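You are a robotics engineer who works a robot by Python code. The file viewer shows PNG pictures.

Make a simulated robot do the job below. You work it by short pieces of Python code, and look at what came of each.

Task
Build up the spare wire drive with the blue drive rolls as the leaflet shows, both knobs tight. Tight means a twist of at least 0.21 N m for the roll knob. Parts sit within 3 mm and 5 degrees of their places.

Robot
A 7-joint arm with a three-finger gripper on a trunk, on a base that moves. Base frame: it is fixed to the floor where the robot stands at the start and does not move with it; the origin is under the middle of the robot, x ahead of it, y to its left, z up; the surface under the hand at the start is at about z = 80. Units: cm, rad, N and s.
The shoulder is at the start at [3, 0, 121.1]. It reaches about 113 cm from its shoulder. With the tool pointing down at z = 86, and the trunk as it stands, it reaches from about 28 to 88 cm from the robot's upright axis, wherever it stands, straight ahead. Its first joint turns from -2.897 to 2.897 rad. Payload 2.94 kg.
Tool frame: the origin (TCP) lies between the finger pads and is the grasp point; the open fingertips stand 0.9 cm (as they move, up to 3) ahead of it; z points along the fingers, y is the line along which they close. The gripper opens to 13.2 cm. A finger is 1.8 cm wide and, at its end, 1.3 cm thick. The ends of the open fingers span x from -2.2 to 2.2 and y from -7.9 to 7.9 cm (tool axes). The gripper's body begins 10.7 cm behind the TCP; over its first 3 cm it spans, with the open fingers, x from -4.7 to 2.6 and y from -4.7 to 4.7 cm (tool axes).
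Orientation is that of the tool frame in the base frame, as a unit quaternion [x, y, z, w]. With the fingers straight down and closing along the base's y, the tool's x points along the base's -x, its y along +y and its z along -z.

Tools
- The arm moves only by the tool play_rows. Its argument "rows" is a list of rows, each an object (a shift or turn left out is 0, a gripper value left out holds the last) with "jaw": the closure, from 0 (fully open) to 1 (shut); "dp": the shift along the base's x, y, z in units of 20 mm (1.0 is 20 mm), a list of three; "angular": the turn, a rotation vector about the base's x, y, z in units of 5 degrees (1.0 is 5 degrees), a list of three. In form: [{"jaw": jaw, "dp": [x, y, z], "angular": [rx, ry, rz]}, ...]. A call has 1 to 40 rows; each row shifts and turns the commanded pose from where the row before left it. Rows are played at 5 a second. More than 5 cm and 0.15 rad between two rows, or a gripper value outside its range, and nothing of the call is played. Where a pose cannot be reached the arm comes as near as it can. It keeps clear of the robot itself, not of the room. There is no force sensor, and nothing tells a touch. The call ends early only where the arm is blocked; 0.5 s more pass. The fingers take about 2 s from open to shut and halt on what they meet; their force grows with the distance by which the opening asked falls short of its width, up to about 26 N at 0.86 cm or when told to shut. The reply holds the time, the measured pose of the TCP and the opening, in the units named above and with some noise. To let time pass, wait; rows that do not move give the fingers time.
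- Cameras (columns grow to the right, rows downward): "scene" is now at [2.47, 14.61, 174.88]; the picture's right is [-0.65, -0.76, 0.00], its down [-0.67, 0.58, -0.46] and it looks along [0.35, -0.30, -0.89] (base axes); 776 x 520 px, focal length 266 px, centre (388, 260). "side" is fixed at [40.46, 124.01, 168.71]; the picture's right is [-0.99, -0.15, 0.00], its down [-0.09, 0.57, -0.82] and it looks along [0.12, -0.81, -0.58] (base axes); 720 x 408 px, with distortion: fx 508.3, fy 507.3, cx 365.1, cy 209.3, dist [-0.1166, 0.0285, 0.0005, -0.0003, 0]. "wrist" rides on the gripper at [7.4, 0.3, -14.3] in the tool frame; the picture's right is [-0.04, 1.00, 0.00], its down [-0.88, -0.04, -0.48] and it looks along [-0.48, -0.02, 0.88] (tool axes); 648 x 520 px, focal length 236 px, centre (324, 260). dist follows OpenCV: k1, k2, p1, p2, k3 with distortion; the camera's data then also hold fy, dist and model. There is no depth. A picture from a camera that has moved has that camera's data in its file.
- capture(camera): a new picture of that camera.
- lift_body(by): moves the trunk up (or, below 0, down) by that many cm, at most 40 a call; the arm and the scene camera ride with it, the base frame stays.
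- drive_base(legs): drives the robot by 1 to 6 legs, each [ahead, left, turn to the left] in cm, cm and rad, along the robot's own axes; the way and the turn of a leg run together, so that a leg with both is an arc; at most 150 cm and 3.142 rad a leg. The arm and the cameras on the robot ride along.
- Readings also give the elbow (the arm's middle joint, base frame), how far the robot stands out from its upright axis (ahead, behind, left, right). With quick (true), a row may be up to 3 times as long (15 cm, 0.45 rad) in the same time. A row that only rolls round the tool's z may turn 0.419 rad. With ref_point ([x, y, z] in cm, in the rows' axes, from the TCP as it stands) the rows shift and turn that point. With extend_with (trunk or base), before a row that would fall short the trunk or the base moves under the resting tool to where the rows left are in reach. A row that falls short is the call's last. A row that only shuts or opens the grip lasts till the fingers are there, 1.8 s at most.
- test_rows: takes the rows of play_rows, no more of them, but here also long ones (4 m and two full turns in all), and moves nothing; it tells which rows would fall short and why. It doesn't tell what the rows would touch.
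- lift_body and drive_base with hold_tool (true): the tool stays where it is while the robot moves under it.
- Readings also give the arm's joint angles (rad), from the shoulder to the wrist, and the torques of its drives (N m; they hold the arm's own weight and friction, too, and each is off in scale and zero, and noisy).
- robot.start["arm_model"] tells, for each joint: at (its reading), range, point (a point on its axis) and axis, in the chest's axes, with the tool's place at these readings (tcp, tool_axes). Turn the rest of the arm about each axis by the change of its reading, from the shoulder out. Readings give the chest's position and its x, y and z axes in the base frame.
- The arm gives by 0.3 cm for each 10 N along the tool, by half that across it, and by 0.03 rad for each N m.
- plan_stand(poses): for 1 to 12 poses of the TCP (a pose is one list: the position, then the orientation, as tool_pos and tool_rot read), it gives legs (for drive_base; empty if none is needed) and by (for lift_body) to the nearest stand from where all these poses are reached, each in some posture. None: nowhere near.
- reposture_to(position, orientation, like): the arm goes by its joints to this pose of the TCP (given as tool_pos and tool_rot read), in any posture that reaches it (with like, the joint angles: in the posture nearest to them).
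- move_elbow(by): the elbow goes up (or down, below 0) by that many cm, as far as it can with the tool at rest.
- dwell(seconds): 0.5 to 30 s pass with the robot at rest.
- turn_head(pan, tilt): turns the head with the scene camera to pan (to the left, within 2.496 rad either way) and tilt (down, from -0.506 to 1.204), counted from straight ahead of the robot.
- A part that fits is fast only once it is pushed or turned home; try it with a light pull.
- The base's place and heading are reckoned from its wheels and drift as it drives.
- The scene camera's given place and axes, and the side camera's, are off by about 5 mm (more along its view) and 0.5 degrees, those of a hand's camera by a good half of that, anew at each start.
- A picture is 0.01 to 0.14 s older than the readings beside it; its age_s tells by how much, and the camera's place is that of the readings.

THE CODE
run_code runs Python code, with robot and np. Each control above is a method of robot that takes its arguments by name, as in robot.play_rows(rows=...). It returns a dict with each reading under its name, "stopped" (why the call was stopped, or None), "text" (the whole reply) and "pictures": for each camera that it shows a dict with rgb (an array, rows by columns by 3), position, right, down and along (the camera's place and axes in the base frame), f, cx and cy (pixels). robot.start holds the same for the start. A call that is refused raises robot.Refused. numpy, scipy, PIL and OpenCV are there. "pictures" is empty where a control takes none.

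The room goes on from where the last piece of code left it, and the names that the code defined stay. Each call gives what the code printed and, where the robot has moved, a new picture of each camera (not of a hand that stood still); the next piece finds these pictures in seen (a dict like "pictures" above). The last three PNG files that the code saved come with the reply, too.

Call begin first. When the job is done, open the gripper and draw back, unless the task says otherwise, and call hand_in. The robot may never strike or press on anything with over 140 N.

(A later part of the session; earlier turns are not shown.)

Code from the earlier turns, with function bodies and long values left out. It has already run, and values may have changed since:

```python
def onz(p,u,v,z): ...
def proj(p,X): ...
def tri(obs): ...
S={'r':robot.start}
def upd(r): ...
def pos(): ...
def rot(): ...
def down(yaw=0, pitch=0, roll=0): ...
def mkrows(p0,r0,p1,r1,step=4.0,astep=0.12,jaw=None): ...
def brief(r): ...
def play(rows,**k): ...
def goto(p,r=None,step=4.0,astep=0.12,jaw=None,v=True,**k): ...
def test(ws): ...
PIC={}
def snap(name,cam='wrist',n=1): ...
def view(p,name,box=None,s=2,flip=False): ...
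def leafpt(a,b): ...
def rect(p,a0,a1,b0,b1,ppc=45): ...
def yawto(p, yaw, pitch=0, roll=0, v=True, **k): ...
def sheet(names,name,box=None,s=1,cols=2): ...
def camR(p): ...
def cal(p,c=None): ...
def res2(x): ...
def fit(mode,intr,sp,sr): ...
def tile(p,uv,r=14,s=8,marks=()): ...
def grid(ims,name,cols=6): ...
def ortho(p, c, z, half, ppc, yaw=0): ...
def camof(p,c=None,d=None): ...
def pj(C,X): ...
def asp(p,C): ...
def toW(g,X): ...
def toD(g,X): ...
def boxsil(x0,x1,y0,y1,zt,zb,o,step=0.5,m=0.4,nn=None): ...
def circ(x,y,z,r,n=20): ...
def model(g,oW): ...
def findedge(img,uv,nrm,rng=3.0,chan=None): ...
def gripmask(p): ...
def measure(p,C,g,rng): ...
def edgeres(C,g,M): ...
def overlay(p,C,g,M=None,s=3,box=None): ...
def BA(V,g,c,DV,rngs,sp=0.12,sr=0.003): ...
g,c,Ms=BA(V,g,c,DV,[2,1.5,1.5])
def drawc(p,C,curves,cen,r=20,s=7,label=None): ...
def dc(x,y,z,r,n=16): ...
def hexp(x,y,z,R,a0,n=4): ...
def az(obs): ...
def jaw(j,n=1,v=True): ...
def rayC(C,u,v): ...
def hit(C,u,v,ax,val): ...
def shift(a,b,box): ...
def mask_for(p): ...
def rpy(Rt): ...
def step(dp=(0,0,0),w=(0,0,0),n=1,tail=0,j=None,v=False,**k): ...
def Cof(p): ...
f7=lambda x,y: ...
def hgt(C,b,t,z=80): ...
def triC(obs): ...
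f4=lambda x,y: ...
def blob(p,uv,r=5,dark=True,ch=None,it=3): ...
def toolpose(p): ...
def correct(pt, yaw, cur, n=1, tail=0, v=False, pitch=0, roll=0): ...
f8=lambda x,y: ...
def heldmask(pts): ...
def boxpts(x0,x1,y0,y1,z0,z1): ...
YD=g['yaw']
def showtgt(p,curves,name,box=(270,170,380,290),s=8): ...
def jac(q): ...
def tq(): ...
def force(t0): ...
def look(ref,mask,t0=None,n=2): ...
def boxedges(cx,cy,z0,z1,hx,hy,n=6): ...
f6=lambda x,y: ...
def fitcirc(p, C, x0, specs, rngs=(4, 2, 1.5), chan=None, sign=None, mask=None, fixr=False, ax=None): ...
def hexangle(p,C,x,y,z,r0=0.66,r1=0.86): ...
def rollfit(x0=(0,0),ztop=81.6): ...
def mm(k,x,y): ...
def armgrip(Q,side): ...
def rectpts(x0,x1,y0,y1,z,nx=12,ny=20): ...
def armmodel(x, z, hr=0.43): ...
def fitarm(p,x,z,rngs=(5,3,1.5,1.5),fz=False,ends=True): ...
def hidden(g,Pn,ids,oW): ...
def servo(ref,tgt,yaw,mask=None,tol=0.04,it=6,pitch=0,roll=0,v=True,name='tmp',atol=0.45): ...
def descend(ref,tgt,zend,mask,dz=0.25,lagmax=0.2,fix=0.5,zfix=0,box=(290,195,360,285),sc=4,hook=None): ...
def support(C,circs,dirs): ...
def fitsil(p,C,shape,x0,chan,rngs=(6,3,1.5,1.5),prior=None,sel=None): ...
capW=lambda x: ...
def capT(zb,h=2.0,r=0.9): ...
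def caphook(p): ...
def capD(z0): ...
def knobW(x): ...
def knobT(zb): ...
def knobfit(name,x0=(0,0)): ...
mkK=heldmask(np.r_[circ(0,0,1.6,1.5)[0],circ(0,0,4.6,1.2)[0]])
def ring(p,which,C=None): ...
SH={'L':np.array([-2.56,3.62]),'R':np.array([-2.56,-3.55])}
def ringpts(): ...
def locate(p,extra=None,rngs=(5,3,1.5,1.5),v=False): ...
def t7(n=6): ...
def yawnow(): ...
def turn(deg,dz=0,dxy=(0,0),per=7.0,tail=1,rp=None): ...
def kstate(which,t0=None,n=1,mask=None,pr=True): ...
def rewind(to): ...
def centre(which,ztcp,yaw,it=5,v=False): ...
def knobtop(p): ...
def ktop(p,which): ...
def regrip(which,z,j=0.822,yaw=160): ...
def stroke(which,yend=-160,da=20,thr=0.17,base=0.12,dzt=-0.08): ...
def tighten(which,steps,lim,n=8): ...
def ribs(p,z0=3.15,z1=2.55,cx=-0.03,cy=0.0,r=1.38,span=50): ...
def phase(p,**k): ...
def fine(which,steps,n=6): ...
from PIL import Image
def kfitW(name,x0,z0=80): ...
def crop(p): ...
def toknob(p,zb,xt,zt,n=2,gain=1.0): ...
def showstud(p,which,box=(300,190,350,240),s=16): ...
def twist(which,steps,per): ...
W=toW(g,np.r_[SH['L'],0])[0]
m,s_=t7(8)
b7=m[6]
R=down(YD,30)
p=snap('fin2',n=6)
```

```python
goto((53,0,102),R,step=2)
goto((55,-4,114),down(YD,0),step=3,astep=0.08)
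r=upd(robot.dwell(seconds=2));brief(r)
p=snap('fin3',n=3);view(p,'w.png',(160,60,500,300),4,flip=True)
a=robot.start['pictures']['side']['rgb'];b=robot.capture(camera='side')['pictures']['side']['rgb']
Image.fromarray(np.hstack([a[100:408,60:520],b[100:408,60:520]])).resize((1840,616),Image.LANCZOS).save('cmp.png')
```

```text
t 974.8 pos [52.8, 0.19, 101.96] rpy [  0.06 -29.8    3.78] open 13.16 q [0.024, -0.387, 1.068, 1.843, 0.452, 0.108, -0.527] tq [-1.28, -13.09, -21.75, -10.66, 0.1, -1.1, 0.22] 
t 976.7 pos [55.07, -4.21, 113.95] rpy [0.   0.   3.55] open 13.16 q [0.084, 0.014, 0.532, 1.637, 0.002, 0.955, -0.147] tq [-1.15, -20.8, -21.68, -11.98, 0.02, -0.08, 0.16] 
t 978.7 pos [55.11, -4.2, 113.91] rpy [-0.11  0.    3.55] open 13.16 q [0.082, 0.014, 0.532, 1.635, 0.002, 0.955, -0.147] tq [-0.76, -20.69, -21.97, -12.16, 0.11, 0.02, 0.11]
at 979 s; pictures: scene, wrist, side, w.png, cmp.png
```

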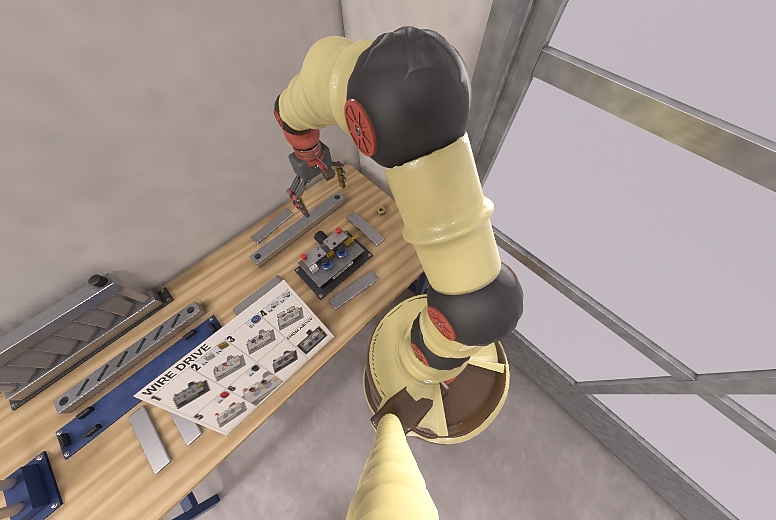

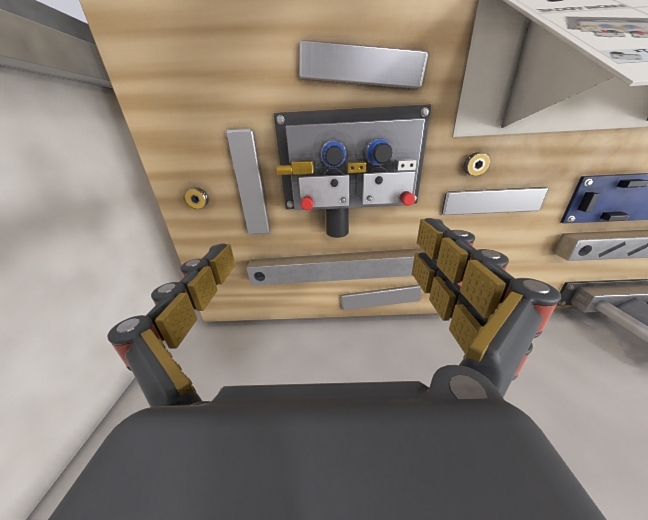

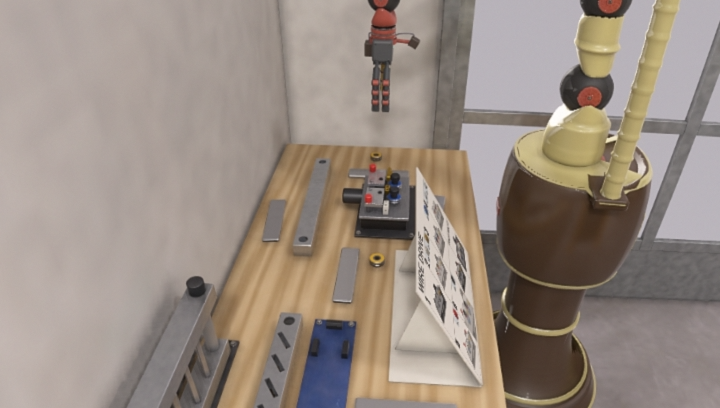

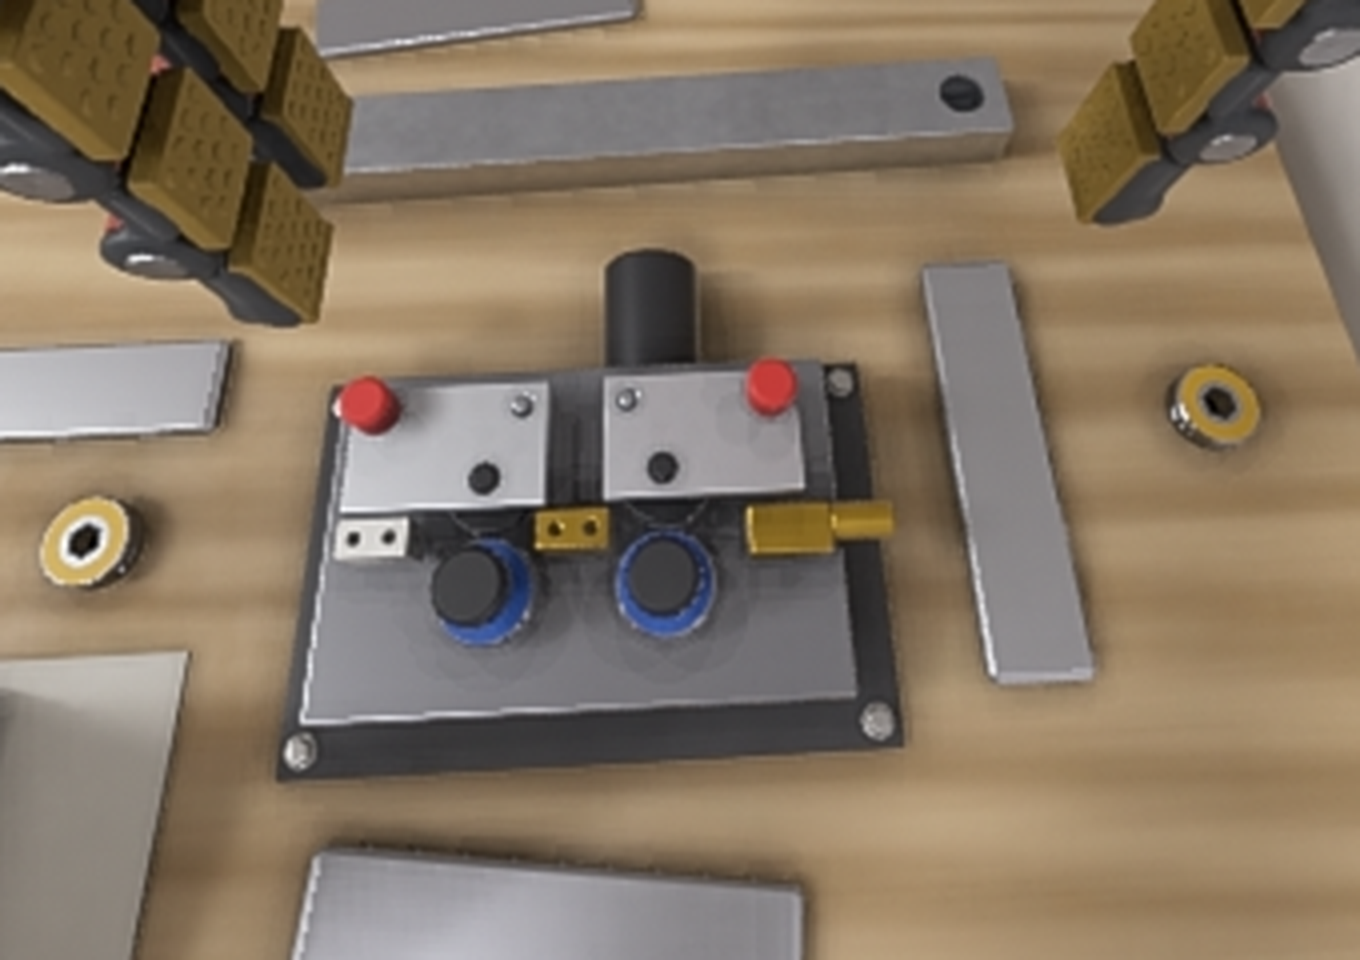

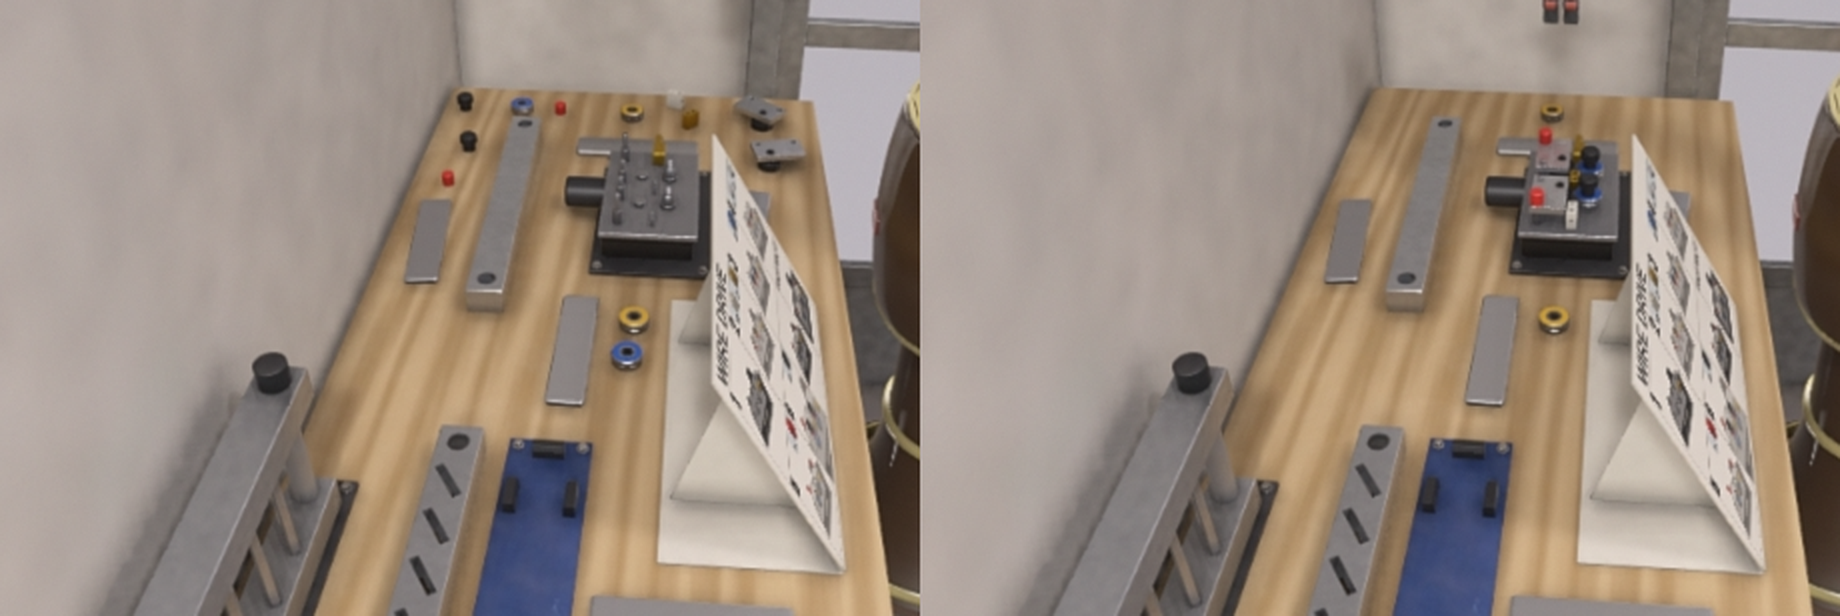

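Request:
hand_in()

```text
Handed in.
```

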